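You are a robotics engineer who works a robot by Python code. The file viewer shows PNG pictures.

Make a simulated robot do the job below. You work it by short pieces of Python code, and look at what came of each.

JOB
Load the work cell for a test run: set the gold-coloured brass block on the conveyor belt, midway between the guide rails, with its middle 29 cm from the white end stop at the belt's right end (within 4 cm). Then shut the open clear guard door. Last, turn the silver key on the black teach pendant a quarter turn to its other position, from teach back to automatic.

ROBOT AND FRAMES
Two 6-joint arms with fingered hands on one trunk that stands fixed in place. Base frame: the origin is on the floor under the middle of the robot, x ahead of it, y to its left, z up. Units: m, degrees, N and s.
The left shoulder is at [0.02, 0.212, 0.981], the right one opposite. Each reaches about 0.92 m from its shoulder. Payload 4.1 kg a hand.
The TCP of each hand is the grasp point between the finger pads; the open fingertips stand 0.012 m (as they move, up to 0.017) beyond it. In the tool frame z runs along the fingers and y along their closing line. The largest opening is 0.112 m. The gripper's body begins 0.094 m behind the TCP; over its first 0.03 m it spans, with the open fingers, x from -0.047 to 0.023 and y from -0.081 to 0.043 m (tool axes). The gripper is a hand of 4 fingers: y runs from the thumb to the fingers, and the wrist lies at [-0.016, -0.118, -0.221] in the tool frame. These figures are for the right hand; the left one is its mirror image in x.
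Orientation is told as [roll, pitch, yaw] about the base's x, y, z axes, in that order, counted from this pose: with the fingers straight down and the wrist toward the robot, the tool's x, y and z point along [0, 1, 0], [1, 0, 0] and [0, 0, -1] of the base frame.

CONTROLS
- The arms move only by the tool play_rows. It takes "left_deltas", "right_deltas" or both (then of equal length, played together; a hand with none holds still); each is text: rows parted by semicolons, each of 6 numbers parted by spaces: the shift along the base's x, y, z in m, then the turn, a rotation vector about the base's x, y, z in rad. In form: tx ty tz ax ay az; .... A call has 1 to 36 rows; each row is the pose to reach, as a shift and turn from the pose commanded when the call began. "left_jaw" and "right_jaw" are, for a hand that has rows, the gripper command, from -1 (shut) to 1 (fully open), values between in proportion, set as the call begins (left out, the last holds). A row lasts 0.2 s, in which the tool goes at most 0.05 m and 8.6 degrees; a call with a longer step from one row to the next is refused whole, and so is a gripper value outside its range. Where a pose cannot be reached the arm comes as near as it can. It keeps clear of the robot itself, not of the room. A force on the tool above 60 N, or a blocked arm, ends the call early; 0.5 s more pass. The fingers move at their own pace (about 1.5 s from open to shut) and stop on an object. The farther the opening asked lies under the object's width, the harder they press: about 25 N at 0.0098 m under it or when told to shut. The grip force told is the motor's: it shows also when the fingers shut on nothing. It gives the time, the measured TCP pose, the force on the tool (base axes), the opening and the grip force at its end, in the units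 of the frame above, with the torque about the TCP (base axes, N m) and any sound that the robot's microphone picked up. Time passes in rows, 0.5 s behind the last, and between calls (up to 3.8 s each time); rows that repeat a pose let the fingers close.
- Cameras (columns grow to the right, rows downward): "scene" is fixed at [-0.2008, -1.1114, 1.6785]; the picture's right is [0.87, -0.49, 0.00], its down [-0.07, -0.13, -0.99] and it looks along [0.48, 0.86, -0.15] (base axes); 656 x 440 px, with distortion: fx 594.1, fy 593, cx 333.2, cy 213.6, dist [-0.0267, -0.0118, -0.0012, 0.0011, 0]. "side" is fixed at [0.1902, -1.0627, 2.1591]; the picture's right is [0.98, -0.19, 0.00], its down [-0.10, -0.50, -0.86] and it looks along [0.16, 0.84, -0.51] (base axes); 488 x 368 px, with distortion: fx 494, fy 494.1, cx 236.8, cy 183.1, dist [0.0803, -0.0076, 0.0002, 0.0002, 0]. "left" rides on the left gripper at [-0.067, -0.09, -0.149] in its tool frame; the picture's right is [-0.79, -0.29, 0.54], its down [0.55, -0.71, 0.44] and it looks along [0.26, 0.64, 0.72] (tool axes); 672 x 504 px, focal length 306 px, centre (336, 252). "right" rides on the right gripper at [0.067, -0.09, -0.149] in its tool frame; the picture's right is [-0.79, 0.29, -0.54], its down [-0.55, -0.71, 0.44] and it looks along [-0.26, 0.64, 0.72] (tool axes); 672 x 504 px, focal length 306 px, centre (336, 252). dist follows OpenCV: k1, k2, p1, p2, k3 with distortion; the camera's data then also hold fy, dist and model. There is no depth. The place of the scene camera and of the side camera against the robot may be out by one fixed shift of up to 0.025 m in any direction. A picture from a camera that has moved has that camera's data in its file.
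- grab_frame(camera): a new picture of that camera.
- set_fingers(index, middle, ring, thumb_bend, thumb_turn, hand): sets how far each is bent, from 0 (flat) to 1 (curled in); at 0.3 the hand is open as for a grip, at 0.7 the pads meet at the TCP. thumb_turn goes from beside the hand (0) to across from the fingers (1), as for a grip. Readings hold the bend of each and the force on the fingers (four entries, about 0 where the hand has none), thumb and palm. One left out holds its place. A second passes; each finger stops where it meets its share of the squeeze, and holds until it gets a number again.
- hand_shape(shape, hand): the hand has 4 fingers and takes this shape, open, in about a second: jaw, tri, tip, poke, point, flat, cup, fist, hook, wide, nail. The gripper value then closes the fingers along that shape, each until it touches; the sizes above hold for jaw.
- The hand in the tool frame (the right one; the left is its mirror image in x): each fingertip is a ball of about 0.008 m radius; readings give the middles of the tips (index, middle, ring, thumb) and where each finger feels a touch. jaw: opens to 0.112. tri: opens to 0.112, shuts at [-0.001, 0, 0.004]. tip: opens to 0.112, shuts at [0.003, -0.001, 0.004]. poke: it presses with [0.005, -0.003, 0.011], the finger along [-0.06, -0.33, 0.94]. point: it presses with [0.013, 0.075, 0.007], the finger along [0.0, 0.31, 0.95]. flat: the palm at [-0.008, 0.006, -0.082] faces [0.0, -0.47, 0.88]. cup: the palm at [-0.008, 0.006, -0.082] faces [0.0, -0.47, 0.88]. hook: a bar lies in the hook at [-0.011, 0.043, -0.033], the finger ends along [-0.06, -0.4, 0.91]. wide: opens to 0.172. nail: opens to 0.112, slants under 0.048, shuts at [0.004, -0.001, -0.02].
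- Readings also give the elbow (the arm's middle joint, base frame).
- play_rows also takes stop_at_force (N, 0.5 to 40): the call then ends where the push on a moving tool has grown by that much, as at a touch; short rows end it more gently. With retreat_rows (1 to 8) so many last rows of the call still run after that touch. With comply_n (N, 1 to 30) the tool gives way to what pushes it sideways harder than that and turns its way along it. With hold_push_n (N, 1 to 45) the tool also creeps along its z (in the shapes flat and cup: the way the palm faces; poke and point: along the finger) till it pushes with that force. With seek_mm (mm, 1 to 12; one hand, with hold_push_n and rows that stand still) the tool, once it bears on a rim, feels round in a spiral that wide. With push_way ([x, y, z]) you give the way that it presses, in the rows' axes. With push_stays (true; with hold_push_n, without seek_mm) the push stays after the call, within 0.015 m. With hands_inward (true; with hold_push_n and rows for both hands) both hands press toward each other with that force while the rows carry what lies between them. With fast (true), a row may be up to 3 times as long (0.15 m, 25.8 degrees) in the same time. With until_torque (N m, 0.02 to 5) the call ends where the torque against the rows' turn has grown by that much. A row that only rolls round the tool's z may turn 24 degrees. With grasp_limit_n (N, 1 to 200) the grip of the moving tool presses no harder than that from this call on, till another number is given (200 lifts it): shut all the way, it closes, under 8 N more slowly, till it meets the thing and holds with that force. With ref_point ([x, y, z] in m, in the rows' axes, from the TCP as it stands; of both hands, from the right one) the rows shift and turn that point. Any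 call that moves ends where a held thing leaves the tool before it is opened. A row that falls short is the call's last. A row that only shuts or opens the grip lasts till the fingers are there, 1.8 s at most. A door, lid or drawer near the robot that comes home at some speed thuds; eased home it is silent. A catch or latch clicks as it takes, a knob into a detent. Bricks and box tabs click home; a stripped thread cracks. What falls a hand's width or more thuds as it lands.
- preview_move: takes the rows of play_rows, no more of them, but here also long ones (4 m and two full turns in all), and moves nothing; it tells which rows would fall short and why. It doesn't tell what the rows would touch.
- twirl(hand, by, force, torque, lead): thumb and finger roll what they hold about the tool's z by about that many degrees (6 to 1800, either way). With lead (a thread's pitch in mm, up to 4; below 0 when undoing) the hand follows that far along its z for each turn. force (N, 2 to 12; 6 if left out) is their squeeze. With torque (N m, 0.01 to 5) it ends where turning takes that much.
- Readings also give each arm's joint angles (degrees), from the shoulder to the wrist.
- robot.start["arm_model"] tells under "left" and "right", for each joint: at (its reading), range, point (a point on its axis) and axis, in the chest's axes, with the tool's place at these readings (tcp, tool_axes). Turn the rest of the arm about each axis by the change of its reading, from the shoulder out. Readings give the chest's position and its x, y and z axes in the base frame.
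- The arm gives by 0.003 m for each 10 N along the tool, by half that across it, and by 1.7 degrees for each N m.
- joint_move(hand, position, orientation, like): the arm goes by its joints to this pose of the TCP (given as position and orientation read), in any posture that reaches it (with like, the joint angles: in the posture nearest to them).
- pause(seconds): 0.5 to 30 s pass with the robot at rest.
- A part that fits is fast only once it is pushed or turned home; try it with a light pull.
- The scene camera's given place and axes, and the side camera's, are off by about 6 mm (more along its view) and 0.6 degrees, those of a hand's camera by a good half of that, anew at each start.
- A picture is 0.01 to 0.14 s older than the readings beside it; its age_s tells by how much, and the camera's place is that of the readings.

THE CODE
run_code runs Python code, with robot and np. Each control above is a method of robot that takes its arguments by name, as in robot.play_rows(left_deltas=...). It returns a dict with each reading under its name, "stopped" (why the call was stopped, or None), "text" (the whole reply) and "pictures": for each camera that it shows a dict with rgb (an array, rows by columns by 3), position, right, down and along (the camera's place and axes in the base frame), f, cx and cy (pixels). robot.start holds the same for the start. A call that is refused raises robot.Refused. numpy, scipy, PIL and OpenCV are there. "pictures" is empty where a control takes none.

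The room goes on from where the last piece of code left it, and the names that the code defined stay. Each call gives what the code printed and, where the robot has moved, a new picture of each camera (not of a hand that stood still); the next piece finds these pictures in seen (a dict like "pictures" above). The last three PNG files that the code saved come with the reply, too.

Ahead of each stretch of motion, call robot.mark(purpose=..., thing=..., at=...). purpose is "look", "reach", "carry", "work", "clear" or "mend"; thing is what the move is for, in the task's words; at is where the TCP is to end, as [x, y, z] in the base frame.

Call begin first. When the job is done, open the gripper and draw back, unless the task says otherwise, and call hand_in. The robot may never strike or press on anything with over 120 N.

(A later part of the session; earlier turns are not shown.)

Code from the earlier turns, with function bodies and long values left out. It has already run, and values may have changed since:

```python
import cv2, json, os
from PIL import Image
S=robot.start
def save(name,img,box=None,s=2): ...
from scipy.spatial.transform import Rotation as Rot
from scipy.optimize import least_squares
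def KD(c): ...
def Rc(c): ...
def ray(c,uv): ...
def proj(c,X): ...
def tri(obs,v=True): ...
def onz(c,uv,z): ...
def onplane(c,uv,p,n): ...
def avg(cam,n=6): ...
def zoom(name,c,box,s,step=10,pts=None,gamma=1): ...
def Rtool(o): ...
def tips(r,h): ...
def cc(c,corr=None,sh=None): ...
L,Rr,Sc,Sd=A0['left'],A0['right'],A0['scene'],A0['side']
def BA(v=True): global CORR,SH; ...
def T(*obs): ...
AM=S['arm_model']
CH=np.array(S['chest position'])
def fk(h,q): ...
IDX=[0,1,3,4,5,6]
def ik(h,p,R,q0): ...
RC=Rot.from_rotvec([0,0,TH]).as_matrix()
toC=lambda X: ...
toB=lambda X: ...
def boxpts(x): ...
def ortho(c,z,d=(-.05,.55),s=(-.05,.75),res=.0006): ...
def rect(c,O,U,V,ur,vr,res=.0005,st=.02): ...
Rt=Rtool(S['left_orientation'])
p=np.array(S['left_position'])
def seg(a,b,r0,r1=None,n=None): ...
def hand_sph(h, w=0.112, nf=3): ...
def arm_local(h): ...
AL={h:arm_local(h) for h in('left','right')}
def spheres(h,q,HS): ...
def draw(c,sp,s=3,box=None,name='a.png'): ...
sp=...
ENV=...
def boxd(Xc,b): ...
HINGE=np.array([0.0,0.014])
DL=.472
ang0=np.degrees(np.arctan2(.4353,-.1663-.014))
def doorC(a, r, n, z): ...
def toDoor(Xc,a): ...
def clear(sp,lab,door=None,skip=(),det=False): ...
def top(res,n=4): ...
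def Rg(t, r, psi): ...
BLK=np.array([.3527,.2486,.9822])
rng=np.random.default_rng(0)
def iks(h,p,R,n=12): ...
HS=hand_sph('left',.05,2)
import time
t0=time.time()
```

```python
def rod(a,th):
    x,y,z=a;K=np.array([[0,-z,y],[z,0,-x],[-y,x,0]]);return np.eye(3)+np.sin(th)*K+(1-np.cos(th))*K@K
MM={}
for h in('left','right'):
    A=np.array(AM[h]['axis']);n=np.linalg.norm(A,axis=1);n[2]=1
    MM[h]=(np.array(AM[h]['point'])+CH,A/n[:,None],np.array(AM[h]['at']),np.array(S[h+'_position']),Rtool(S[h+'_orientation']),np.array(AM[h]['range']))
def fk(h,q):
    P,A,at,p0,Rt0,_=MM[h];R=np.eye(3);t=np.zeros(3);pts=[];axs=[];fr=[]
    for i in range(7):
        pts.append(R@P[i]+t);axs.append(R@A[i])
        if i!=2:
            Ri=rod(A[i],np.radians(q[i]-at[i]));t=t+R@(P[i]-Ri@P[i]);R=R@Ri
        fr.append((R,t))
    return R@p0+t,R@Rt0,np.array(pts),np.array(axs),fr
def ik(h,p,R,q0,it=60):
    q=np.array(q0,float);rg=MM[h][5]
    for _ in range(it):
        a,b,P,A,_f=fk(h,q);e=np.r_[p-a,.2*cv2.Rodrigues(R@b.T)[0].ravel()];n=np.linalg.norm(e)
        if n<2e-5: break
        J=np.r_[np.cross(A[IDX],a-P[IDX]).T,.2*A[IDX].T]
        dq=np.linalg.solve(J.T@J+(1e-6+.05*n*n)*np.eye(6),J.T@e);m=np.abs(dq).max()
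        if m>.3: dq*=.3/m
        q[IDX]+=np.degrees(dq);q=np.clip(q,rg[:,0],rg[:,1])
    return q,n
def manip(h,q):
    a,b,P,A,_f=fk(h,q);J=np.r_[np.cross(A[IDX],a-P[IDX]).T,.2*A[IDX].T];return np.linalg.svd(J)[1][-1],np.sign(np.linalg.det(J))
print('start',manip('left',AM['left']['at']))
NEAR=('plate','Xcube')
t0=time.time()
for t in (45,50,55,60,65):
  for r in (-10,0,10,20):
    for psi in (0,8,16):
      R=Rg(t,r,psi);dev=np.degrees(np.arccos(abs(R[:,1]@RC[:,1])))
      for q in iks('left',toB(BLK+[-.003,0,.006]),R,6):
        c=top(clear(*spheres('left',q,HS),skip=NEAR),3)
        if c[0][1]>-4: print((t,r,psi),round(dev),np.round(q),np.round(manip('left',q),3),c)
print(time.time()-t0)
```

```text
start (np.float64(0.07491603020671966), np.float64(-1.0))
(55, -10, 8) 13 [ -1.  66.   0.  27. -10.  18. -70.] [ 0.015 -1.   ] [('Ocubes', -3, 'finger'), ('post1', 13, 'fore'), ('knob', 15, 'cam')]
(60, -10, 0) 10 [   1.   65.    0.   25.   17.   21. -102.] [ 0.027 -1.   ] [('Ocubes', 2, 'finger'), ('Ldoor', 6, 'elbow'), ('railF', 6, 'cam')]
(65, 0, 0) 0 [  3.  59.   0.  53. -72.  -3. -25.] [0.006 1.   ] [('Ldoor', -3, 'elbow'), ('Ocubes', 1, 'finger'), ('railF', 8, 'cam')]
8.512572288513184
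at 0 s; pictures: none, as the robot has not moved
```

```python
HS=hand_sph('left',.044,2)
seeds=[[-1,63,0,34,-4,14,-92],[-1,66,0,27,-10,18,-70],[3,59,0,53,-72,-3,-25],[0,60,0,40,60,20,-150],[0,60,0,40,150,-20,100],[0,60,0,40,-150,-20,60],[0,60,0,40,-60,20,-30]]
def sols(h,p,R,seeds):
    out=[]
    for s in seeds:
        q,e=ik(h,p,R,s,100)
        if e<2e-4 and not any(np.abs(q-o).max()<3 for o in out): out.append(q)
    return out
for t in (50,54,58,62,66):
  for r in (-14,-7,0,7):
    for psi in (-5,0,5,10,15):
      R=Rg(t,r,psi);dev=np.degrees(np.arccos(abs(R[:,1]@RC[:,1])))
      for q in sols('left',toB(BLK+[-.004,0,.007]),R,seeds):
        c=top(clear(*spheres('left',q,HS),skip=NEAR),4)
        if c[0][1]>-4: print((t,r,psi),round(dev),np.round(q),np.round(manip('left',q),3),c)
print('PLACE')
seeds2=[[-1,40,0,84,-4,14,-92],[-20,40,0,90,-60,30,-30],[0,40,0,90,60,30,-150],[0,40,0,90,150,-30,100],[0,40,0,90,-150,-30,60],[0,40,0,90,0,-30,-90],[0,40,0,90,90,-30,160],[0,40,0,90,-90,-30,0]]
for t in (54,60):
  for r in (-10,0):
    for psi in (0,10,20):
     for s in (.33,.35):
      R=Rg(t,r,psi)
      for q in sols('left',toB([.202,s,.94+.016+.007]),R,seeds2):
        c=top(clear(*spheres('left',q,HS)),4)
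        print((t,r,psi,s),np.round(q),np.round(manip('left',q),3),c)
```

```text
F', 6, 'cam')]
(58, -14, 5) 15 [  0.  62.   0.  33.  12.  12. -92.] [ 0.023 -1.   ] [('Ocubes', 2, 'finger'), ('railF', 6, 'cam'), ('knobrod', 10, 'cam'), ('Ldoor', 11, 'elbow')]
(58, -14, 5) 15 [  2.  59.   0.  52. -50.  -6. -31.] [0.012 1.   ] [('Ldoor', 0, 'elbow'), ('Ocubes', 2, 'finger'), ('railF', 6, 'cam'), ('knobrod', 10, 'cam')]
(58, -7, 5) 9 [ -1.  65.   0.  29.  -7.  18. -78.] [ 0.019 -1.   ] [('Ocubes', 0, 'finger'), ('post1', 16, 'fore'), ('knob', 17, 'cam'), ('sensor3', 17, 'finger')]
(62, -7, -5) 9 [   3.   66.    0.   19.   21.   28. -110.] [ 0.019 -1.   ] [('sensor1', -2, 'wrist'), ('Ldoor', 0, 'elbow'), ('Ocubes', 7, 'finger'), ('railF', 7, 'cam')]
(62, -7, 0) 7 [   1.   63.    0.   30.   12.   17. -101.] [ 0.03 -1.  ] [('Ocubes', 4, 'finger'), ('railF', 6, 'cam'), ('Ldoor', 11, 'elbow'), ('sensor3', 14, 'finger')]
(62, 0, 0) 0 [ -1.  66.   0.  25.  -3.  23. -91.] [ 0.018 -1.   ] [('Ocubes', 3, 'finger'), ('sensor3', 11, 'finger'), ('post1', 15, 'fore'), ('railF', 18, 'cam')]
(62, 0, 5) 5 [ -2.  63.   0.  39. -33.  12. -59.] [ 0.006 -1.   ] [('Ocubes', 0, 'finger'), ('post1', 12, 'wrist'), ('sensor3', 14, 'finger'), ('knob', 16, 'cam')]
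(66, 0, -5) 5 [   1.   64.    0.   27.   14.   22. -111.] [ 0.029 -1.   ] [('Ocubes', 5, 'finger'), ('railF', 7, 'cam'), ('sensor3', 8, 'finger'), ('Ldoor', 9, 'elbow')]
(66, 0, 0) 0 [ -1.  62.   0.  37.  -5.  11. -91.] [ 0.017 -1.   ] [('Ocubes', 3, 'finger'), ('railF', 6, 'cam'), ('sensor3', 10, 'finger'), ('knobrod', 17, 'cam')]
(66, 0, 0) 0 [  1.  59.   0.  52. -55.  -2. -41.] [0.007 1.   ] [('Ocubes', 3, 'finger'), ('railF', 6, 'cam'), ('Ldoor', 7, 'elbow'), ('sensor3', 10, 'finger')]
(66, 7, -5) 9 [  -1.   67.    0.   22.    0.   26. -103.] [ 0.016 -1.   ] [('Ocubes', 1, 'finger'), ('sensor3', 5, 'finger'), ('post1', 17, 'fore'), ('railF', 18, 'cam')]
(66, 7, 0) 7 [ -2.  64.   0.  34. -19.  17. -82.] [ 0.014 -1.   ] [('Ocubes', -1, 'finger'), ('sensor3', 8, 'finger'), ('post1', 11, 'fore'), ('railF', 18, 'cam')]
(66, 7, 5) 9 [  0.  61.   0.  49. -76.   8. -23.] [ 0.004 -1.   ] [('Ocubes', -3, 'finger'), ('post1', 0, 'wrist'), ('sensor3', 11, 'finger'), ('knob', 15, 'cam')]
PLACE
(54, -10, 0, 0.33) [  2.  33.   0. 101. -21. -21. -64.] [0.035 1.   ] [('Ldoor', -21, 'wrist'), ('railF', -5, 'thumb'), ('knob', -2, 'palm'), ('conv', 9, 'tip')]
(54, -10, 0, 0.35) [  5.  31.   0. 104. -25. -22. -61.] [0.036 1.   ] [('Ldoor', -34, 'wrist'), ('knob', -10, 'finger'), ('railF', -5, 'thumb'), ('conv', 9, 'tip')]
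(54, -10, 10, 0.33) [ -2.  34.   0.  94.  18. -18. -95.] [0.025 1.   ] [('railF', -8, 'thumb'), ('Ldoor', -6, 'wrist'), ('knob', 0, 'palm'), ('post1', 5, 'finger')]
(54, -10, 10, 0.33) [ 12.  34.   0.  92. 154.  17. 122.] [ 0.022 -1.   ] [('Ldoor', -40, 'fore'), ('railF', -8, 'thumb'), ('knob', 0, 'palm'), ('post1', 5, 'finger')]
(54, -10, 10, 0.35) [ -0.  32.   0.  98.  12. -19. -90.] [0.028 1.   ] [('Ldoor', -26, 'wrist'), ('railF', -8, 'thumb'), ('knob', -7, 'finger'), ('conv', 9, 'tip')]
(54, -10, 10, 0.35) [ 14.  33.   0.  93. 147.  17. 128.] [ 0.02 -1.  ] [('Ldoor', -40, 'fore'), ('railF', -8, 'thumb'), ('knob', -7, 'finger'), ('conv', 9, 'tip')]
(54, -10, 20, 0.33) [  -4.   36.    0.   88.   47.  -23. -119.] [0.026 1.   ] [('knob', -10, 'thumb'), ('railF', -10, 'thumb'), ('post1', 2, 'finger'), ('railB', 7, 'tip')]
(54, -10, 20, 0.35) [  -3.   34.    0.   91.   43.  -23. -115.] [0.027 1.   ] [('railF', -10, 'thumb'), ('knob', -1, 'palm'), ('railB', 7, 'tip'), ('conv', 9, 'tip')]
(54, 0, 0, 0.35) [  1.  32.   0.  95.  -1.  -7. -88.] [0.011 1.   ] [('Ldoor', -19, 'wrist'), ('knob', -13, 'finger'), ('railF', -7, 'finger'), ('conv', 5, 'tip')]
(54, 0, 0, 0.35) [   2.   33.    0.   85.   40.    3. -130.] [ 0.008 -1.   ] [('Ldoor', -23, 'wrist'), ('knob', -13, 'finger'), ('railF', -7, 'finger'), ('conv', 5, 'tip')]
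(54, 0, 10, 0.33) [  4.  35.   0.  80. 103.  -5. 170.] [0.009 1.   ] [('Ldoor', -26, 'fore'), ('railF', -3, 'finger'), ('knob', -1, 'thumb'), ('post1', 3, 'finger')]
(54, 0, 10, 0.35) [  6.  33.   0.  82. 103.  -4. 170.] [0.006 1.   ] [('Ldoor', -40, 'fore'), ('knob', -6, 'palm'), ('railF', -3, 'finger'), ('conv', 5, 'tip')]
(54, 0, 20, 0.33) [  -2.   37.    0.   78.   87.  -19. -166.] [0.023 1.   ] [('knob', -11, 'thumb'), ('railF', -4, 'thumb'), ('post1', -1, 'finger'), ('railB', 3, 'tip')]
(54, 0, 20, 0.33) [   4.   36.    0.  100. -148.   25.   68.] [ 0.041 -1.   ] [('knob', -11, 'thumb'), ('railF', -4, 'thumb'), ('post1', -1, 'finger'), ('Ldoor', -1, 'fore')]
(54, 0, 20, 0.35) [  -1.   35.    0.   81.   84.  -18. -164.] [0.021 1.   ] [('railF', -4, 'thumb'), ('knob', -1, 'palm'), ('railB', 3, 'tip'), ('Ldoor', 4, 'fore')]
(54, 0, 20, 0.35) [   7.   34.    0.  101. -152.   24.   71.] [ 0.04 -1.  ] [('Ldoor', -15, 'fore'), ('railF', -4, 'thumb'), ('knob', -1, 'palm'), ('railB', 3, 'tip')]
(60, -10, 0, 0.33) [  2.  34.   0. 103. -13. -28. -74.] [0.045 1.   ] [('Ldoor', -29, 'wrist'), ('knob', -10, 'palm'), ('railF', -7, 'thumb'), ('conv', 9, 'tip')]
(60, -10, 0, 0.33) [ 14.  35.   0.  89. 125.  21. 142.] [ 0.024 -1.   ] [('Ldoor', -43, 'fore'), ('knob', -10, 'palm'), ('railF', -7, 'thumb'), ('conv', 9, 'tip')]
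(60, -10, 0, 0.35) [  4.  32.   0. 106. -17. -29. -72.] [0.047 1.   ] [('Ldoor', -41, 'wrist'), ('knob', -14, 'finger'), ('railF', -7, 'thumb'), ('conv', 9, 'tip')]
(60, -10, 0, 0.35) [ 15.  33.   0.  90. 122.  22. 145.] [ 0.025 -1.   ] [('Ldoor', -44, 'fore'), ('knob', -14, 'finger'), ('railF', -7, 'thumb'), ('conv', 9, 'tip')]
(60, -10, 10, 0.33) [ -3.  35.   0.  98.  15. -28. -95.] [0.039 1.   ] [('railF', -9, 'thumb'), ('knob', -8, 'palm'), ('Ldoor', 0, 'wrist'), ('post1', 5, 'finger')]
(60, -10, 10, 0.35) [ -1.  33.   0. 101.  11. -29. -92.] [0.042 1.   ] [('Ldoor', -20, 'wrist'), ('knob', -10, 'palm'), ('railF', -9, 'thumb'), ('conv', 9, 'tip')]
(60, -10, 10, 0.35) [ 14.  33.   0.  99. 160.  28. 111.] [ 0.038 -1.   ] [('Ldoor', -40, 'fore'), ('knob', -10, 'palm'), ('railF', -9, 'thumb'), ('conv', 9, 'tip')]
(60, -10, 20, 0.33) [  -6.   37.    0.   93.   38.  -32. -112.] [0.039 1.   ] [('knob', -14, 'thumb'), ('railF', -10, 'thumb'), ('post1', 1, 'finger'), ('railB', 8, 'tip')]
(60, -10, 20, 0.35) [  -4.   36.    0.   96.   35.  -33. -109.] [0.04 1.  ] [('railF', -10, 'thumb'), ('knob', -9, 'palm'), ('railB', 8, 'tip'), ('conv', 9, 'tip')]
(60, 0, 0, 0.33) [ -1.  34.   0.  96.   6. -15. -98.] [0.022 1.   ] [('Ldoor', -13, 'wrist'), ('knob', -12, 'palm'), ('railF', -8, 'finger'), ('conv', 5, 'tip')]
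(60, 0, 0, 0.33) [  9.  34.   0.  85. 114.   9. 149.] [ 0.008 -1.   ] [('Ldoor', -46, 'fore'), ('knob', -12, 'palm'), ('railF', -8, 'finger'), ('conv', 5, 'tip')]
(60, 0, 0, 0.35) [  1.  32.   0.  99.  -0. -16. -92.] [0.026 1.   ] [('Ldoor', -31, 'wrist'), ('knob', -15, 'finger'), ('railF', -8, 'finger'), ('conv', 5, 'tip')]
(60, 0, 0, 0.35) [ 11.  33.   0.  86. 109.  10. 154.] [ 0.01 -1.  ] [('Ldoor', -46, 'fore'), ('knob', -15, 'finger'), ('railF', -8, 'finger'), ('conv', 5, 'tip')]
(60, 0, 10, 0.33) [  -3.   35.    0.   88.   48.  -16. -135.] [0.017 1.   ] [('knob', -8, 'palm'), ('railF', -6, 'finger'), ('post1', 3, 'finger'), ('conv', 5, 'tip')]
(60, 0, 10, 0.35) [  -2.   34.    0.   91.   41.  -16. -128.] [0.018 1.   ] [('knob', -13, 'palm'), ('railF', -6, 'finger'), ('Ldoor', 2, 'wrist'), ('conv', 5, 'tip')]
(60, 0, 20, 0.33) [  -5.   38.    0.   84.   65.  -25. -146.] [0.029 1.   ] [('knob', -17, 'thumb'), ('railF', -5, 'thumb'), ('post1', -2, 'finger'), ('railB', 4, 'tip')]
(60, 0, 20, 0.33) [   4.   37.    0.  102. -154.   33.   71.] [ 0.052 -1.   ] [('knob', -17, 'thumb'), ('railF', -5, 'thumb'), ('post1', -2, 'finger'), ('railB', 4, 'tip')]
(60, 0, 20, 0.35) [  -4.   36.    0.   86.   61.  -25. -143.] [0.028 1.   ] [('knob', -9, 'palm'), ('railF', -5, 'thumb'), ('railB', 4, 'tip'), ('conv', 5, 'tip')]
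(60, 0, 20, 0.35) [   7.   35.    0.  104. -158.   32.   73.] [ 0.051 -1.   ] [('knob', -9, 'palm'), ('Ldoor', -8, 'fore'), ('railF', -5, 'thumb'), ('railB', 4, 'tip')]
at 0 s; pictures: none, as the robot has not moved
```

```python
ENV['knob']=[.121,.141,.311,.331,.94,.997]
Rp=Rg(60,-4,2)
seeds2=[[-1,35,0,84,-20,24,-70],[0,35,0,90,-100,30,10],[0,40,0,90,60,30,-150],[0,40,0,90,-150,30,60],[0,35,0,90,40,-30,-120]]
rows=[]
for t in (25,30,35,40,45,50):
  for r in (-8,0,8,16):
    for psi in (0,8,16,24,32):
     for s in (.335,.35,.365):
      R=Rg(t,r,psi);D=R@Rp.T;tilt=np.degrees(np.arccos(D[2,2]))
      M=RC.T@D@RC;hh=.016*np.abs(M[2]).sum();wd=.032*np.abs(M[0]).sum()
      ctr=np.array([.205,s,.94+hh]);p=toB(ctr+M@[-.003,0,.007])
      for q in sols('left',p,R,seeds2):
        c=top(clear(*spheres('left',q,HS)),4)
        if c[0][1]>=3: rows.append((tilt,(t,r,psi,s),round(wd*1000),np.round(q),np.round(manip('left',q),3),c))
for r in sorted(rows,key=lambda r:r[0])[:60]: print(round(r[0]),*r[1:])
```

```text
20 (40, -8, 8, 0.335) 43 [  1.  33.   0.  92. -28.  -1. -45.] [0.006 1.   ] [('Ldoor', 4, 'fore'), ('railF', 5, 'thumb'), ('railB', 10, 'tip'), ('post1', 13, 'finger')]
23 (40, 8, 8, 0.335) 44 [ -3.  36.   0.  85. -47.  17. -31.] [ 0.018 -1.   ] [('railF', 4, 'finger'), ('railB', 5, 'tip'), ('post1', 6, 'finger'), ('conv', 10, 'tip')]
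23 (40, 8, 8, 0.35) 44 [ -2.  35.   0.  86. -46.  17. -33.] [ 0.017 -1.   ] [('railF', 4, 'finger'), ('railB', 5, 'tip'), ('conv', 10, 'tip'), ('knob', 14, 'finger')]
23 (40, 8, 8, 0.365) 44 [ -1.  34.   0.  88. -45.  16. -35.] [ 0.016 -1.   ] [('railF', 4, 'finger'), ('railB', 5, 'tip'), ('conv', 10, 'tip'), ('knob', 10, 'finger')]
25 (35, 0, 16, 0.335) 49 [ -1.  35.   0.  88. -58.  12. -10.] [ 0.011 -1.   ] [('railB', 3, 'tip'), ('railF', 7, 'thumb'), ('post1', 8, 'finger'), ('conv', 13, 'tip')]
25 (35, 0, 16, 0.35) 49 [  0.  34.   0.  90. -56.  12. -12.] [ 0.01 -1.  ] [('railB', 3, 'tip'), ('railF', 7, 'thumb'), ('Ldoor', 8, 'fore'), ('conv', 13, 'tip')]
25 (35, 0, 8, 0.335) 45 [ -1.  37.   0.  78. -17.  18. -55.] [ 0.025 -1.   ] [('railB', 5, 'tip'), ('Ldoor', 9, 'fore'), ('post1', 9, 'finger'), ('railF', 9, 'finger')]
28 (35, 8, 0, 0.335) 44 [ -2.  39.   0.  69. -12.  31. -69.] [ 0.043 -1.   ] [('railF', 3, 'finger'), ('railB', 7, 'tip'), ('post1', 9, 'finger'), ('Ldoor', 10, 'fore')]
28 (35, 8, 8, 0.335) 45 [ -4.  39.   0.  74. -28.  27. -48.] [ 0.032 -1.   ] [('railB', 4, 'tip'), ('post1', 6, 'finger'), ('railF', 7, 'finger'), ('conv', 11, 'tip')]
28 (35, 8, 8, 0.35) 45 [ -3.  38.   0.  76. -27.  26. -49.] [ 0.032 -1.   ] [('railB', 4, 'tip'), ('railF', 7, 'finger'), ('conv', 11, 'tip'), ('Ldoor', 16, 'fore')]
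28 (35, 8, 8, 0.365) 45 [ -1.  36.   0.  77. -25.  26. -52.] [ 0.032 -1.   ] [('railB', 4, 'tip'), ('Ldoor', 6, 'fore'), ('railF', 7, 'finger'), ('conv', 11, 'tip')]
32 (30, 8, 0, 0.335) 46 [ -2.  43.   0.  59.  -8.  41. -71.] [ 0.048 -1.   ] [('railF', 5, 'finger'), ('Ldoor', 5, 'fore'), ('railB', 6, 'tip'), ('post1', 9, 'finger')]
32 (30, 8, 8, 0.335) 46 [ -3.  42.   0.  64. -18.  36. -55.] [ 0.043 -1.   ] [('railB', 3, 'tip'), ('post1', 6, 'finger'), ('railF', 9, 'finger'), ('conv', 12, 'tip')]
32 (30, 8, 8, 0.35) 46 [ -2.  40.   0.  66. -17.  36. -56.] [ 0.043 -1.   ] [('railB', 3, 'tip'), ('Ldoor', 8, 'fore'), ('railF', 9, 'finger'), ('conv', 12, 'tip')]
35 (25, -8, 24, 0.335) 52 [ -1.  36.   0.  82. -33.  13. -21.] [ 0.014 -1.   ] [('railF', 4, 'thumb'), ('railB', 5, 'tip'), ('Ldoor', 6, 'fore'), ('conv', 17, 'tip')]
40 (25, 16, 0, 0.35) 47 [ -3.  49.   0.  44. -13.  58. -68.] [ 0.035 -1.   ] [('railF', 4, 'finger'), ('railB', 4, 'tip'), ('conv', 10, 'tip'), ('Ldoor', 14, 'fore')]
40 (25, 16, 0, 0.365) 47 [ -2.  47.   0.  47. -12.  57. -69.] [ 0.038 -1.   ] [('Ldoor', 3, 'fore'), ('railF', 4, 'finger'), ('railB', 4, 'tip'), ('conv', 10, 'tip')]
at 0 s; pictures: none, as the robot has not moved
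```

```python
def sdf_all(Xc,door=None,skip=()):
    B=np.array([b for k,b in ENV.items() if k not in skip]);lo=B[:,0::2];hi=B[:,1::2]
    q=np.maximum(lo[None]-Xc[:,None],Xc[:,None]-hi[None]);d=np.linalg.norm(np.maximum(q,0),axis=2)+np.minimum(q.max(2),0)
    d=d.min(1)
    Xd=toDoor(Xc,ang0 if door is None else door)
    if 'Rdoor' not in skip: d=np.minimum(d,boxd(Xd,[0,DL,-.006,.004,.87,1.83]))
    if 'handle' not in skip: d=np.minimum(d,boxd(Xd,[.425,.445,0,.06,1.495,1.645]))
    return d
def body_d(X):
    def cap(a,b,r):
        a=np.array(a);b=np.array(b);t=np.clip((X-a)@(b-a)/((b-a)@(b-a)),0,1);return np.linalg.norm(X-a-t[:,None]*(b-a),axis=1)-r
    return np.minimum(np.minimum(cap([-.03,0,.9],[-.03,0,1.55],.05),cap([0.0,0,1.56],[.05,0,1.56],.075)),cap([0,0,.3],[0,0,.85],.13))
def plan(h,qa,qb,HS,N=14,margin=.03,door=None,skip=(),j6=15,wc=25,init=None,other=None,wt=6):
    qa=np.array(qa,float);qb=np.array(qb,float);t=np.linspace(0,1,N+1)[:,None]
    Q0=qa+(qb-qa)*t if init is None else np.array(init)
    HS=(HS[0][::2],HS[1][::2]);rg=MM[h][5]
    def node(q):
        sp,_=spheres(h,q,HS);d=sdf_all(toC(sp[:,:3]),door,skip)
        d[5:]=np.minimum(d[5:],body_d(sp[5:,:3]))
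        if other is not None: d=np.minimum(d,(np.linalg.norm(sp[:,None,:3]-other[None,:,:3],axis=2)-other[None,:,3]).min(1))
        d=d-sp[:,3];v=np.maximum(margin-d,0)
        return np.r_[wc*np.sqrt((v**2).sum()+1e-12),0 if j6 is None else .02*max(0,abs(j6)-np.sign(j6)*q[5])],fk(h,q)[0]
    cache={}
    def f(x):
        Q=Q0.copy();Q[1:-1][:,IDX]=x.reshape(-1,6);r=[];Pp=[]
        for q in Q:
            k=q.tobytes()
            if k not in cache: cache[k]=node(q)
            r.append(cache[k][0]);Pp.append(cache[k][1])
        Z=np.radians(Q[:,IDX]);Pp=np.array(Pp)
        return np.r_[np.ravel(r[1:-1]),np.diff(Z,axis=0).ravel(),4*np.diff(Z,2,axis=0).ravel(),wt*np.diff(Pp,axis=0).ravel(),3*wt*np.diff(Pp,2,axis=0).ravel()]
    lo=np.tile(rg[IDX,0]+3,N-1);hi=np.tile(rg[IDX,1]-3,N-1)
    s=least_squares(f,np.clip(Q0[1:-1][:,IDX].ravel(),lo+.1,hi-.1),bounds=(lo,hi),max_nfev=40,diff_step=None)
    Q=Q0.copy();Q[1:-1][:,IDX]=s.x.reshape(-1,6);return Q
def show(h,Q,HS,door=None,skip=()):
    for q in Q:
        p,R=fk(h,q)[:2];sp,lab=spheres(h,q,HS)
        print(np.round(q).astype(int)[IDX],np.round(toC(p),3),np.round(manip(h,q),3),top(clear(sp,lab,door,skip),3),'body',round(1000*(body_d(sp[5:,:3])-sp[5:,3]).min()))
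Rp=Rg(60,-4,2)
qg=sols('left',toB(BLK+[-.003,0,.007]),Rp,seeds)[0];print(qg)
qpre=ik('left',toB(BLK+[-.05,.004,.045]),Rp,qg)[0];print(qpre)
t0=time.time()
Q=plan('left',S['left_joint angles'],qpre,HS,N=16,margin=.035,j6=18);print(time.time()-t0)
show('left',Q,HS)
```

```text
[ -0.7471  66.0854   0.      24.487   -2.0981  21.7572 -86.8925]
[ -3.9308  50.0605   0.      56.5743 -15.6252   6.8166 -72.0529]
4.83199405670166
[-36  -7 106 -40  64  42] [-0.119  0.42   1.182] [ 0.075 -1.   ] [('Ldoor', 80, 'finger'), ('post1', 250, 'finger'), ('knob', 280, 'tip')] body 204
[-33  -2 102 -38  59  32] [-0.091  0.396  1.177] [ 0.07 -1.  ] [('Ldoor', 85, 'palm'), ('post1', 214, 'finger'), ('knob', 252, 'tip')] body 211
[-30   3  98 -36  54  22] [-0.063  0.373  1.172] [ 0.064 -1.   ] [('Ldoor', 89, 'palm'), ('post1', 179, 'finger'), ('knob', 226, 'tip')] body 205
[-27   7  94 -34  49  12] [-0.034  0.349  1.166] [ 0.058 -1.   ] [('Ldoor', 80, 'flange'), ('post1', 147, 'finger'), ('knob', 204, 'tip')] body 203
[-25  11  91 -32  45   2] [-0.005  0.325  1.16 ] [ 0.053 -1.   ] [('Ldoor', 64, 'wrist'), ('post1', 118, 'finger'), ('knob', 185, 'tip')] body 204
[-23  15  87 -30  40  -8] [0.022 0.301 1.154] [ 0.048 -1.   ] [('Ldoor', 56, 'wrist'), ('post1', 87, 'finger'), ('post2', 160, 'finger')] body 206
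[-22  19  84 -29  36 -18] [0.047 0.276 1.148] [ 0.043 -1.   ] [('Ldoor', 57, 'wrist'), ('post1', 65, 'finger'), ('post2', 129, 'finger')] body 209
[-21  23  81 -28  32 -27] [0.068 0.251 1.143] [ 0.038 -1.   ] [('post1', 51, 'finger'), ('Ldoor', 67, 'wrist'), ('post2', 101, 'finger')] body 212
[-21  26  79 -27  28 -36] [0.083 0.224 1.138] [ 0.034 -1.   ] [('post1', 49, 'finger'), ('post2', 77, 'finger'), ('Ldoor', 83, 'wrist')] body 215
[-22  29  77 -28  25 -45] [0.092 0.197 1.134] [ 0.03 -1.  ] [('post1', 44, 'tip'), ('post2', 54, 'tip'), ('Ldoor', 104, 'wrist')] body 215
[-23  32  76 -29  23 -53] [0.094 0.172 1.132] [ 0.027 -1.   ] [('post2', 44, 'tip'), ('post1', 45, 'tip'), ('Rpost', 99, 'finger')] body 214
[-24  34  76 -31  22 -60] [0.092 0.154 1.129] [ 0.026 -1.   ] [('post2', 47, 'tip'), ('post1', 55, 'tip'), ('Rpost', 83, 'finger')] body 213
[-24  34  76 -33  23 -65] [0.096 0.151 1.124] [ 0.026 -1.   ] [('post2', 46, 'tip'), ('post1', 55, 'tip'), ('Rpost', 81, 'finger')] body 213
[-22  35  75 -33  23 -69] [0.121 0.171 1.115] [ 0.026 -1.   ] [('post2', 23, 'tip'), ('post1', 24, 'tip'), ('Rpost', 100, 'finger')] body 221
[-14  37  71 -30  20 -71] [0.194 0.225 1.097] [ 0.023 -1.   ] [('post1', -13, 'thumb'), ('post2', 39, 'finger'), ('Ldoor', 86, 'fore')] body 248
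[ -4  44  60 -22  13 -69] [0.288 0.282 1.064] [ 0.014 -1.   ] [('post1', 2, 'palm'), ('Ldoor', 22, 'fore'), ('sensor3', 69, 'tip')] body 286
[ -4  50  57 -16   7 -72] [0.297 0.244 1.027] [ 0.007 -1.   ] [('post1', -5, 'palm'), ('knob', 23, 'cam'), ('Ldoor', 32, 'fore')] body 295
at 0 s; pictures: none, as the robot has not moved
```

```python
def interp(W,N):
    W=np.array(W,float);d=np.r_[0,np.cumsum(np.linalg.norm(np.diff(W,axis=0),axis=1))];u=np.linspace(0,d[-1],N+1)
    return np.array([np.interp(u,d,W[:,j]) for j in range(W.shape[1])]).T
for c,o in [((.17,.345,1.07),(35,0,5)),((.17,.335,1.07),(40,5,0)),((.2,.335,1.07),(40,0,0)),((.2,.33,1.07),(45,3,0)),((.26,.31,1.06),(50,0,0)),((.31,.28,1.04),(55,0,0)),((.335,.26,1.03),(58,-2,1)),((.345,.249,1.02),(60,-3,1))]:
    q,e=ik('left',toB(c),Rg(*o),[-1,45,0,60,-10,25,-75]);print(c,o,round(e,5));show('left',[q],HS)
```

```text
(0.17, 0.345, 1.07) (35, 0, 5) 0.0
[ -6  28  74 -12  32 -60] [0.17  0.345 1.07 ] [ 0.044 -1.   ] [('Ldoor', 3, 'wrist'), ('post1', 21, 'finger'), ('sensor1', 61, 'tip')] body 256
(0.17, 0.335, 1.07) (40, 5, 0) 0.0
[ -8  28  75 -16  31 -64] [0.17  0.335 1.07 ] [ 0.041 -1.   ] [('Ldoor', 10, 'wrist'), ('post1', 10, 'finger'), ('knob', 59, 'tip')] body 253
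(0.2, 0.335, 1.07) (40, 0, 0) 0.0
[ -4  32  66  -5  33 -74] [0.2   0.335 1.07 ] [ 0.047 -1.   ] [('Ldoor', 4, 'fore'), ('post1', 13, 'finger'), ('sensor1', 55, 'thumb')] body 267
(0.2, 0.33, 1.07) (45, 3, 0) 0.0
[ -6  31  74 -15  25 -68] [0.2  0.33 1.07] [ 0.034 -1.   ] [('post1', 6, 'finger'), ('Ldoor', 18, 'wrist'), ('sensor1', 61, 'thumb')] body 260
(0.26, 0.31, 1.06) (50, 0, 0) 0.0
[ -3  40  59  -7  25 -79] [0.26 0.31 1.06] [ 0.035 -1.   ] [('post1', 2, 'palm'), ('Ldoor', 5, 'fore'), ('sensor1', 72, 'thumb')] body 283
(0.31, 0.28, 1.04) (55, 0, 0) 2e-05
[ -2  52  40  -5  27 -84] [0.31 0.28 1.04] [ 0.032 -1.   ] [('Ldoor', 13, 'fore'), ('post1', 24, 'palm'), ('sensor3', 46, 'tip')] body 298
(0.335, 0.26, 1.03) (58, -2, 1) 0.0
[ -2  62  24  -4  29 -85] [0.335 0.26  1.03 ] [ 0.016 -1.   ] [('Ldoor', 23, 'elbow'), ('post1', 30, 'fore'), ('Ocubes', 32, 'finger')] body 280
(0.345, 0.249, 1.02) (60, -3, 1) 0.00162
[ -2  69  11  -2  33 -87] [0.344 0.249 1.02 ] [0.004 1.   ] [('Ocubes', 17, 'finger'), ('post1', 20, 'fore'), ('Xcube', 22, 'tip')] body 264
at 0 s; pictures: none, as the robot has not moved
```

```python
robot.mark(purpose='reach',thing='gold-coloured brass block',at=[0.881,0.317,0.989])
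r=robot.hand_shape(shape='tip',hand='left');print(r['text'])
def G(cam,n=4):
    c=avg(cam,n);c['name']=cam;return c
l=G('left');sd=G('side')
sp=spheres('left',r['left_joint angles'],hand_sph('left',.112,1))[0]
zoom('a.png',cc(sd),(180,170,270,250),12,pts=tips(r,'left'))
```

```text
time_s: 0.9
left_position: [0.393, 0.2114, 1.182]
left_orientation: [0.0, 0.0, 0.0]
left_force: [0.1, 0.4, 0.3]
left_wrist_torque: [0.02, 0.0, 0.02]
left_opening: 0.1082
left_gripper_force: 0.1
left_shape: tip
left_bend: [0.31, 0.9, 0.89, 0.3, 0.97]
left_finger forces: [0.0, 0.0, 0.1, 0.1, 0.0, 0.1]
left_fingertips: [[-0.012, 0.0621, 0.0037], [0.0113, -0.0145, -0.0329], [0.0272, -0.018, -0.0372], [0.0001, -0.0638, 0.0027]]
left_joint angles: [-36.4, -6.6, 0.0, 106.0, -40.0, 63.9, 42.4]
left_elbow: [0.0156, 0.346, 1.3306]
right_position: [0.3943, -0.2118, 1.1826]
right_orientation: [0.0, 0.0, 0.1]
right_force: [0.5, -0.2, 0.5]
right_wrist_torque: [-0.02, -0.01, 0.03]
right_opening: 0.1113
right_gripper_force: 0.1
right_shape: jaw
right_bend: [0.3, 0.3, 0.3, 0.3, 0.97]
right_finger forces: [0.0, 0.0, 0.1, 0.0, 0.0, 0.0]
right_fingertips: [[0.0118, 0.0632, 0.0037], [-0.0115, 0.0641, 0.0046], [-0.0339, 0.0636, -0.0004], [0.0, -0.0649, 0.0022]]
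right_joint angles: [-36.4, -6.5, 0.0, 105.9, -39.9, 63.8, 42.3]
right_elbow: [0.0134, -0.3461, 1.3299]
chest position: [0.0009, -0.0, 0.9821]
chest axes: [[1.0, 0.0, 0.0], [0.0, 1.0, 0.0], [0.0, 0.0, 1.0]]
at 1 s; pictures: scene, left, side, a.png
```

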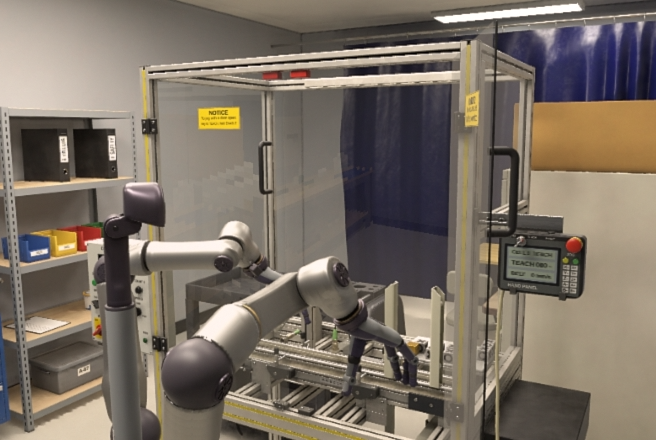

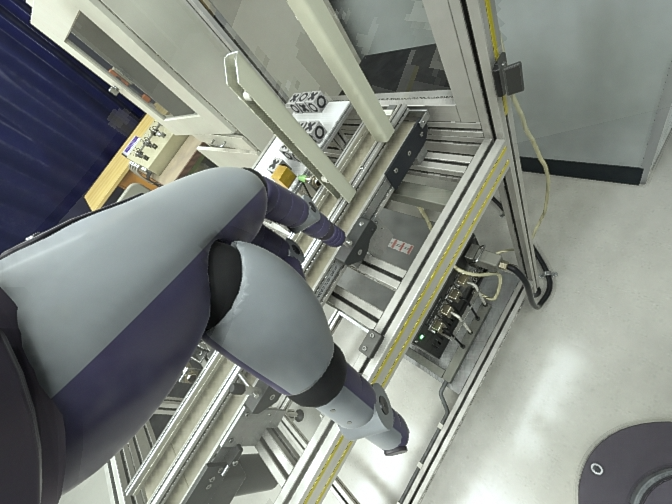

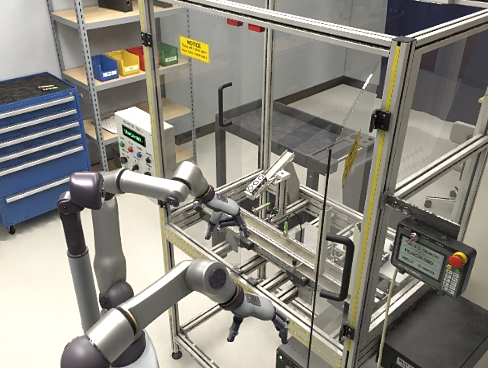

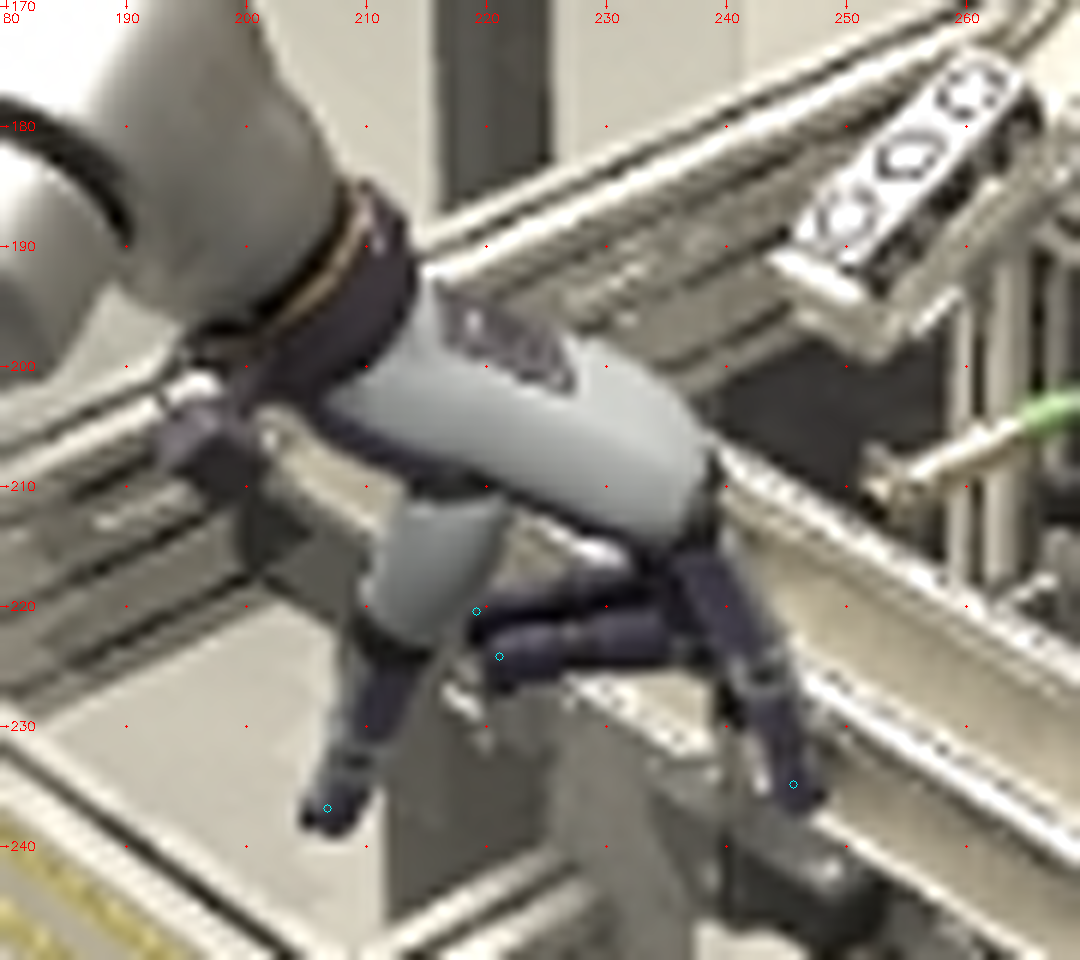

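```python
def hand_tip(h,w):
    yt=w/2+.008;out=[];lab=[];k=(0.112-w)/0.112
    def add(s,l): out.append(s);lab.extend([l]*len(s))
    tip=np.array([.012-.005*k,yt,.004]);pip=np.array([.012-.002*k,.058-.028*k,-.034+.004*k]);K=[.013,.036,-.078]
    add(seg(K,pip,.011,.0102),'finger');s=seg(pip,tip,.0102,.008);add(s[:-2],'finger');add(s[-2:],'tip')
    for xk,tp in((-.011,[-.0113,-.0145,-.033]),(-.035,[-.027,-.018,-.037])):
        pp=[xk*.9,.037,-.036];add(seg([xk,.036,-.078],pp,.011,.0105),'curl');add(seg(pp,tp,.0105,.008),'curl')
    for x in(-.032,-.012,.008): add(seg([x*.8-.003,-.05,-.135],[x,.03,-.09],.019,.016),'palm')
    a=[.01,-.03,-.1];b=np.array([.008,-.045+.012*k,-.058]);c=np.array([.003,-.058+.033*k,-.025]);d=[0,-yt,.003]
    add(seg(a,b,.02,.017),'thumb');add(seg(b,c,.014,.0105),'thumb');s=seg(c,d,.0105,.008);add(s[:-2],'thumb');add(s[-2:],'tip')
    add(np.array([[-.016,-.072,-.159,.040]]),'flange');add(np.array([[.069,-.095,-.155,.02],[.04,-.085,-.16,.016]]),'cam')
    s=np.concatenate(out)
    if h=='left': s[:,0]*=-1
    return s,lab
HS=hand_tip('left',.046);HG=hand_tip('left',.031)
PIN=np.array([-.0042,0,.0035]);PDIR=np.array([-.0085,.047,.001]);PDIR/=np.linalg.norm(PDIR)
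def pickpose(t,r,psi,off=(0,0,.008)):
    R=Rg(t,r,psi);return toB(BLK+np.array(off))-R@PIN,R
for t in (42,46,50,54,58):
  for r in (-24,-18,-12,-6):
    for psi in (4,8,12,16,20):
      p,R=pickpose(t,r,psi);v=RC.T@R@PDIR;dev=np.degrees(np.arccos(abs(v[1])))
      if dev>16: continue
      for q in sols('left',p,R,seeds[:2]):
        c=top(clear(*spheres('left',q,HS)),5)
        if c[0][1]>-2 and manip('left',q)[1]<0: print((t,r,psi),round(dev),np.round(q)[IDX],np.round(manip('left',q)[0],3),c)
```

```text
(50, -18, 12) 11 [ -0.  66.  25.  -3.  18. -67.] 0.017 [('Xcube', 6, 'tip'), ('plate', 9, 'tip'), ('Ocubes', 11, 'finger'), ('knob', 13, 'cam'), ('post1', 19, 'fore')]
(54, -18, 4) 9 [  2.  67.  19.  19.  24. -93.] 0.018 [('sensor1', -1, 'wrist'), ('Ldoor', 2, 'elbow'), ('Xcube', 10, 'tip'), ('plate', 10, 'tip'), ('Ocubes', 12, 'finger')]
(54, -18, 8) 9 [  1.  64.  28.   9.  15. -84.] 0.027 [('Xcube', 7, 'tip'), ('plate', 10, 'tip'), ('Ocubes', 11, 'finger'), ('Ldoor', 11, 'elbow'), ('knob', 13, 'cam')]
(54, -12, 8) 4 [ -1.  69.  17.  -4.  25. -74.] 0.005 [('Xcube', 7, 'tip'), ('Ocubes', 7, 'finger'), ('plate', 13, 'tip'), ('knob', 15, 'cam'), ('post1', 16, 'fore')]
(54, -12, 12) 8 [ -1.  64.  34. -28.  12. -49.] 0.006 [('Xcube', 5, 'tip'), ('Ocubes', 7, 'finger'), ('knob', 11, 'cam'), ('plate', 13, 'tip'), ('post1', 13, 'fore')]
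(54, -12, 20) 15 [   2.   62.   47. -102.   10.   27.] 0.009 [('post1', -1, 'wrist'), ('Xcube', 1, 'tip'), ('Ocubes', 5, 'finger'), ('Ldoor', 7, 'elbow'), ('knob', 11, 'fore')]
(58, -18, 8) 9 [  0.  61.  36.  11.   6. -88.] 0.013 [('railF', 5, 'cam'), ('Xcube', 7, 'tip'), ('knobrod', 8, 'cam'), ('Ocubes', 10, 'finger'), ('plate', 10, 'tip')]
(58, -12, 4) 3 [  0.  64.  26.   8.  18. -89.] 0.028 [('Ocubes', 8, 'finger'), ('Xcube', 9, 'tip'), ('plate', 13, 'tip'), ('Ldoor', 14, 'elbow'), ('railF', 16, 'cam')]
(58, -12, 8) 4 [ -1.  62.  40. -20.   6. -61.] 0.004 [('Ocubes', 6, 'finger'), ('Xcube', 7, 'tip'), ('knob', 11, 'cam'), ('plate', 13, 'tip'), ('railF', 16, 'cam')]
(58, -6, 8) 5 [ -2.  66.  29. -21.  17. -64.] 0.009 [('Ocubes', 3, 'finger'), ('Xcube', 7, 'tip'), ('post1', 9, 'fore'), ('knob', 13, 'cam'), ('plate', 15, 'tip')]
(58, -6, 12) 8 [  1.  62.  46. -74.   8.  -9.] 0.003 [('Ocubes', 2, 'finger'), ('Xcube', 5, 'tip'), ('post1', 7, 'wrist'), ('knob', 9, 'cam'), ('plate', 15, 'tip')]
at 1 s; pictures: none, as the robot has not moved
```

```python
def placescan(pick,off,ts,rs,ps,ss,minc=2,n=25):
    Rp=Rg(*pick);rows=[]
    for t in ts:
      for r in rs:
        for psi in ps:
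          for s in ss:
            R=Rg(t,r,psi);D=R@Rp.T;tilt=np.degrees(np.arccos(min(1,D[2,2])))
            M=RC.T@D@RC;hh=.016*np.abs(M[2]).sum();wd=.032*np.abs(M[0]).sum();yaw=np.degrees(np.arctan2(-M[0,1],M[1,1]))
            if wd>.046: continue
            ctr=np.array([.206,s,.94+hh]);p=toB(ctr+M@off)-R@PIN
            for q in sols('left',p,R,seeds2):
                c=top(clear(*spheres('left',q,HS)),4)
                if c[0][1]>=minc: rows.append((tilt,(t,r,psi,s),'yaw',round(yaw),'wd',round(wd*1000),np.round(q)[IDX],np.round(manip('left',q),3),c))
    for r in sorted(rows,key=lambda r:r[0])[:n]: print(round(r[0]),*r[1:])
placescan((56,-14,5),np.array([.002,0,.009]),(35,40,45,50,56),(-14,-7,0,7),(5,12,19,26),(.33,.345,.36),minc=1,n=45)
```

```text
7 (56, -7, 26, 0.36) yaw 21 wd 43 [  -4.   35.   86.   60.  -27. -133.] [0.031 1.   ] [('railF', 1, 'thumb'), ('railB', 3, 'tip'), ('knob', 8, 'palm'), ('conv', 18, 'tip')]
7 (56, -7, 19, 0.345) yaw 14 wd 40 [  -3.   35.   87.   53.  -20. -129.] [0.023 1.   ] [('railF', 2, 'thumb'), ('railB', 6, 'tip'), ('knob', 7, 'thumb'), ('conv', 18, 'tip')]
7 (56, -7, 19, 0.36) yaw 14 wd 40 [  -2.   33.   89.   49.  -20. -125.] [0.023 1.   ] [('railF', 2, 'thumb'), ('knob', 5, 'finger'), ('railB', 6, 'tip'), ('Ldoor', 7, 'wrist')]
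7 (56, -7, 12, 0.33) yaw 7 wd 36 [  -3.   35.   88.   40.  -15. -119.] [0.017 1.   ] [('railF', 3, 'thumb'), ('knob', 3, 'thumb'), ('railB', 10, 'tip'), ('post1', 11, 'finger')]
9 (50, -7, 26, 0.345) yaw 20 wd 45 [  -1.   36.   79.   82.  -20. -153.] [0.023 1.   ] [('railB', 3, 'tip'), ('railF', 3, 'thumb'), ('Ldoor', 7, 'fore'), ('knob', 8, 'thumb')]
13 (45, -7, 5, 0.33) yaw -3 wd 39 [  0.  34.  90. -16.  -2. -61.] [0.006 1.   ] [('Ldoor', 7, 'wrist'), ('railF', 11, 'thumb'), ('railB', 13, 'tip'), ('post1', 16, 'finger')]
13 (45, -7, 5, 0.33) yaw -3 wd 39 [ -0.  34.  84.   7.   3. -84.] [ 0.007 -1.   ] [('Ldoor', 4, 'fore'), ('railF', 11, 'thumb'), ('railB', 13, 'tip'), ('post1', 16, 'finger')]
14 (56, 0, 19, 0.345) yaw 14 wd 41 [  -1.   36.   80.   83.  -18. -165.] [0.021 1.   ] [('railB', 5, 'tip'), ('knob', 6, 'thumb'), ('Ldoor', 7, 'fore'), ('railF', 8, 'thumb')]
14 (56, 0, 26, 0.36) yaw 21 wd 44 [   4.   34.  102. -142.   31.   65.] [ 0.047 -1.   ] [('railB', 2, 'tip'), ('Ldoor', 3, 'fore'), ('railF', 7, 'thumb'), ('knob', 9, 'palm')]
14 (56, 0, 26, 0.36) yaw 21 wd 44 [  -3.   36.   79.   82.  -25. -160.] [0.03 1.  ] [('railB', 2, 'tip'), ('railF', 7, 'thumb'), ('knob', 9, 'palm'), ('conv', 16, 'tip')]
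16 (40, -14, 12, 0.33) yaw 3 wd 41 [  1.  34.  89.  -7.  -4. -60.] [0.008 1.   ] [('Ldoor', 2, 'wrist'), ('railF', 6, 'thumb'), ('railB', 11, 'tip'), ('conv', 16, 'tip')]
21 (56, 7, 26, 0.36) yaw 21 wd 45 [   1.   36.   99. -125.   31.   47.] [ 0.043 -1.   ] [('railB', 2, 'tip'), ('knob', 9, 'thumb'), ('railF', 12, 'thumb'), ('post1', 13, 'palm')]
21 (56, 7, 19, 0.345) yaw 14 wd 42 [   3.   35.   99. -133.   25.   49.] [ 0.037 -1.   ] [('post1', 5, 'palm'), ('railB', 5, 'tip'), ('knob', 6, 'thumb'), ('Ldoor', 8, 'fore')]
21 (40, 0, 5, 0.33) yaw -4 wd 42 [ -2.  36.  80. -19.  13. -58.] [ 0.017 -1.   ] [('Ldoor', 12, 'fore'), ('post1', 12, 'finger'), ('railB', 13, 'tip'), ('railF', 15, 'finger')]
21 (40, 0, 5, 0.345) yaw -4 wd 42 [ -0.  35.  81. -14.  14. -63.] [ 0.019 -1.   ] [('Ldoor', 3, 'fore'), ('railB', 13, 'tip'), ('railF', 15, 'finger'), ('conv', 19, 'tip')]
21 (40, 0, 19, 0.33) yaw 10 wd 46 [  2.  35.  92. -99.  12.  29.] [ 0.015 -1.   ] [('post1', 2, 'palm'), ('Ldoor', 4, 'fore'), ('railB', 5, 'tip'), ('railF', 14, 'thumb')]
22 (35, -7, 12, 0.33) yaw 2 wd 43 [ -1.  36.  82. -17.  10. -50.] [ 0.012 -1.   ] [('Ldoor', 5, 'fore'), ('railB', 9, 'tip'), ('railF', 13, 'thumb'), ('post1', 16, 'finger')]
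22 (50, 7, 19, 0.345) yaw 12 wd 44 [   1.   35.   96. -116.   20.   36.] [ 0.028 -1.   ] [('railB', 5, 'tip'), ('post1', 6, 'palm'), ('Ldoor', 11, 'fore'), ('knob', 12, 'thumb')]
24 (45, 7, 5, 0.33) yaw -3 wd 40 [ -0.  35.  91. -71.   9. -14.] [ 0.008 -1.   ] [('post1', 5, 'palm'), ('railF', 10, 'finger'), ('railB', 13, 'tip'), ('conv', 16, 'tip')]
24 (45, 7, 5, 0.345) yaw -3 wd 40 [  1.  34.  93. -71.   8. -14.] [ 0.007 -1.   ] [('Ldoor', 7, 'fore'), ('railF', 10, 'finger'), ('railB', 13, 'tip'), ('conv', 16, 'tip')]
24 (45, 7, 19, 0.345) yaw 11 wd 45 [ -0.  36.  93. -96.  19.  20.] [ 0.023 -1.   ] [('railB', 5, 'tip'), ('post1', 7, 'palm'), ('conv', 16, 'tip'), ('railF', 17, 'thumb')]
24 (45, 7, 19, 0.36) yaw 11 wd 45 [  1.  34.  94. -98.  18.  21.] [ 0.022 -1.   ] [('railB', 5, 'tip'), ('Ldoor', 8, 'fore'), ('conv', 16, 'tip'), ('railF', 17, 'thumb')]
24 (45, 7, 12, 0.345) yaw 4 wd 41 [  1.  34.  93. -93.  12.  12.] [ 0.015 -1.   ] [('Ldoor', 6, 'fore'), ('railB', 9, 'tip'), ('post1', 14, 'palm'), ('railF', 14, 'finger')]
25 (35, 0, 5, 0.33) yaw -5 wd 44 [ -1.  38.  71.  -7.  24. -67.] [ 0.036 -1.   ] [('Ldoor', 3, 'fore'), ('railB', 12, 'tip'), ('post1', 13, 'finger'), ('railF', 17, 'finger')]
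25 (35, 0, 12, 0.33) yaw 2 wd 43 [ -2.  37.  79. -30.  18. -40.] [ 0.02 -1.  ] [('railB', 9, 'tip'), ('post1', 9, 'finger'), ('Ldoor', 17, 'fore'), ('railF', 18, 'thumb')]
25 (35, 0, 12, 0.345) yaw 2 wd 43 [ -1.  36.  80. -27.  17. -43.] [ 0.02 -1.  ] [('Ldoor', 8, 'fore'), ('railB', 9, 'tip'), ('railF', 18, 'thumb'), ('conv', 20, 'tip')]
26 (40, 7, 5, 0.33) yaw -4 wd 42 [ -3.  38.  78. -31.  20. -49.] [ 0.023 -1.   ] [('post1', 5, 'palm'), ('railB', 12, 'tip'), ('railF', 13, 'finger'), ('conv', 17, 'tip')]
26 (40, 7, 5, 0.345) yaw -4 wd 42 [ -2.  36.  80. -30.  19. -51.] [ 0.023 -1.   ] [('railB', 12, 'tip'), ('railF', 13, 'finger'), ('Ldoor', 16, 'fore'), ('conv', 17, 'tip')]
26 (40, 7, 5, 0.36) yaw -4 wd 42 [ -1.  35.  81. -27.  19. -54.] [ 0.023 -1.   ] [('Ldoor', 7, 'fore'), ('railB', 12, 'tip'), ('railF', 13, 'finger'), ('conv', 17, 'tip')]
26 (40, 7, 12, 0.345) yaw 3 wd 42 [ -2.  36.  85. -54.  18. -22.] [ 0.018 -1.   ] [('railB', 8, 'tip'), ('post1', 14, 'palm'), ('conv', 17, 'tip'), ('railF', 17, 'finger')]
26 (40, 7, 12, 0.36) yaw 3 wd 42 [ -1.  35.  87. -54.  17. -23.] [ 0.017 -1.   ] [('railB', 8, 'tip'), ('Ldoor', 14, 'fore'), ('conv', 17, 'tip'), ('railF', 17, 'finger')]
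30 (35, 7, 5, 0.33) yaw -5 wd 44 [ -3.  41.  68. -19.  30. -58.] [ 0.038 -1.   ] [('post1', 6, 'palm'), ('railB', 12, 'tip'), ('railF', 15, 'finger'), ('conv', 17, 'tip')]
30 (35, 7, 5, 0.345) yaw -5 wd 44 [ -2.  39.  70. -18.  30. -60.] [ 0.038 -1.   ] [('Ldoor', 9, 'fore'), ('railB', 12, 'tip'), ('railF', 15, 'finger'), ('conv', 17, 'tip')]
30 (35, 7, 5, 0.36) yaw -5 wd 44 [ -1.  38.  71. -16.  29. -62.] [ 0.039 -1.   ] [('Ldoor', 1, 'fore'), ('railB', 12, 'tip'), ('railF', 15, 'finger'), ('conv', 17, 'tip')]
30 (35, 7, 12, 0.345) yaw 2 wd 43 [ -3.  39.  74. -32.  26. -40.] [ 0.03 -1.  ] [('railB', 8, 'tip'), ('post1', 15, 'palm'), ('conv', 17, 'tip'), ('railF', 19, 'finger')]
30 (35, 7, 12, 0.36) yaw 2 wd 43 [ -2.  37.  76. -31.  26. -42.] [ 0.03 -1.  ] [('railB', 8, 'tip'), ('Ldoor', 12, 'fore'), ('conv', 17, 'tip'), ('railF', 19, 'finger')]
at 1 s; pictures: none, as the robot has not moved
```

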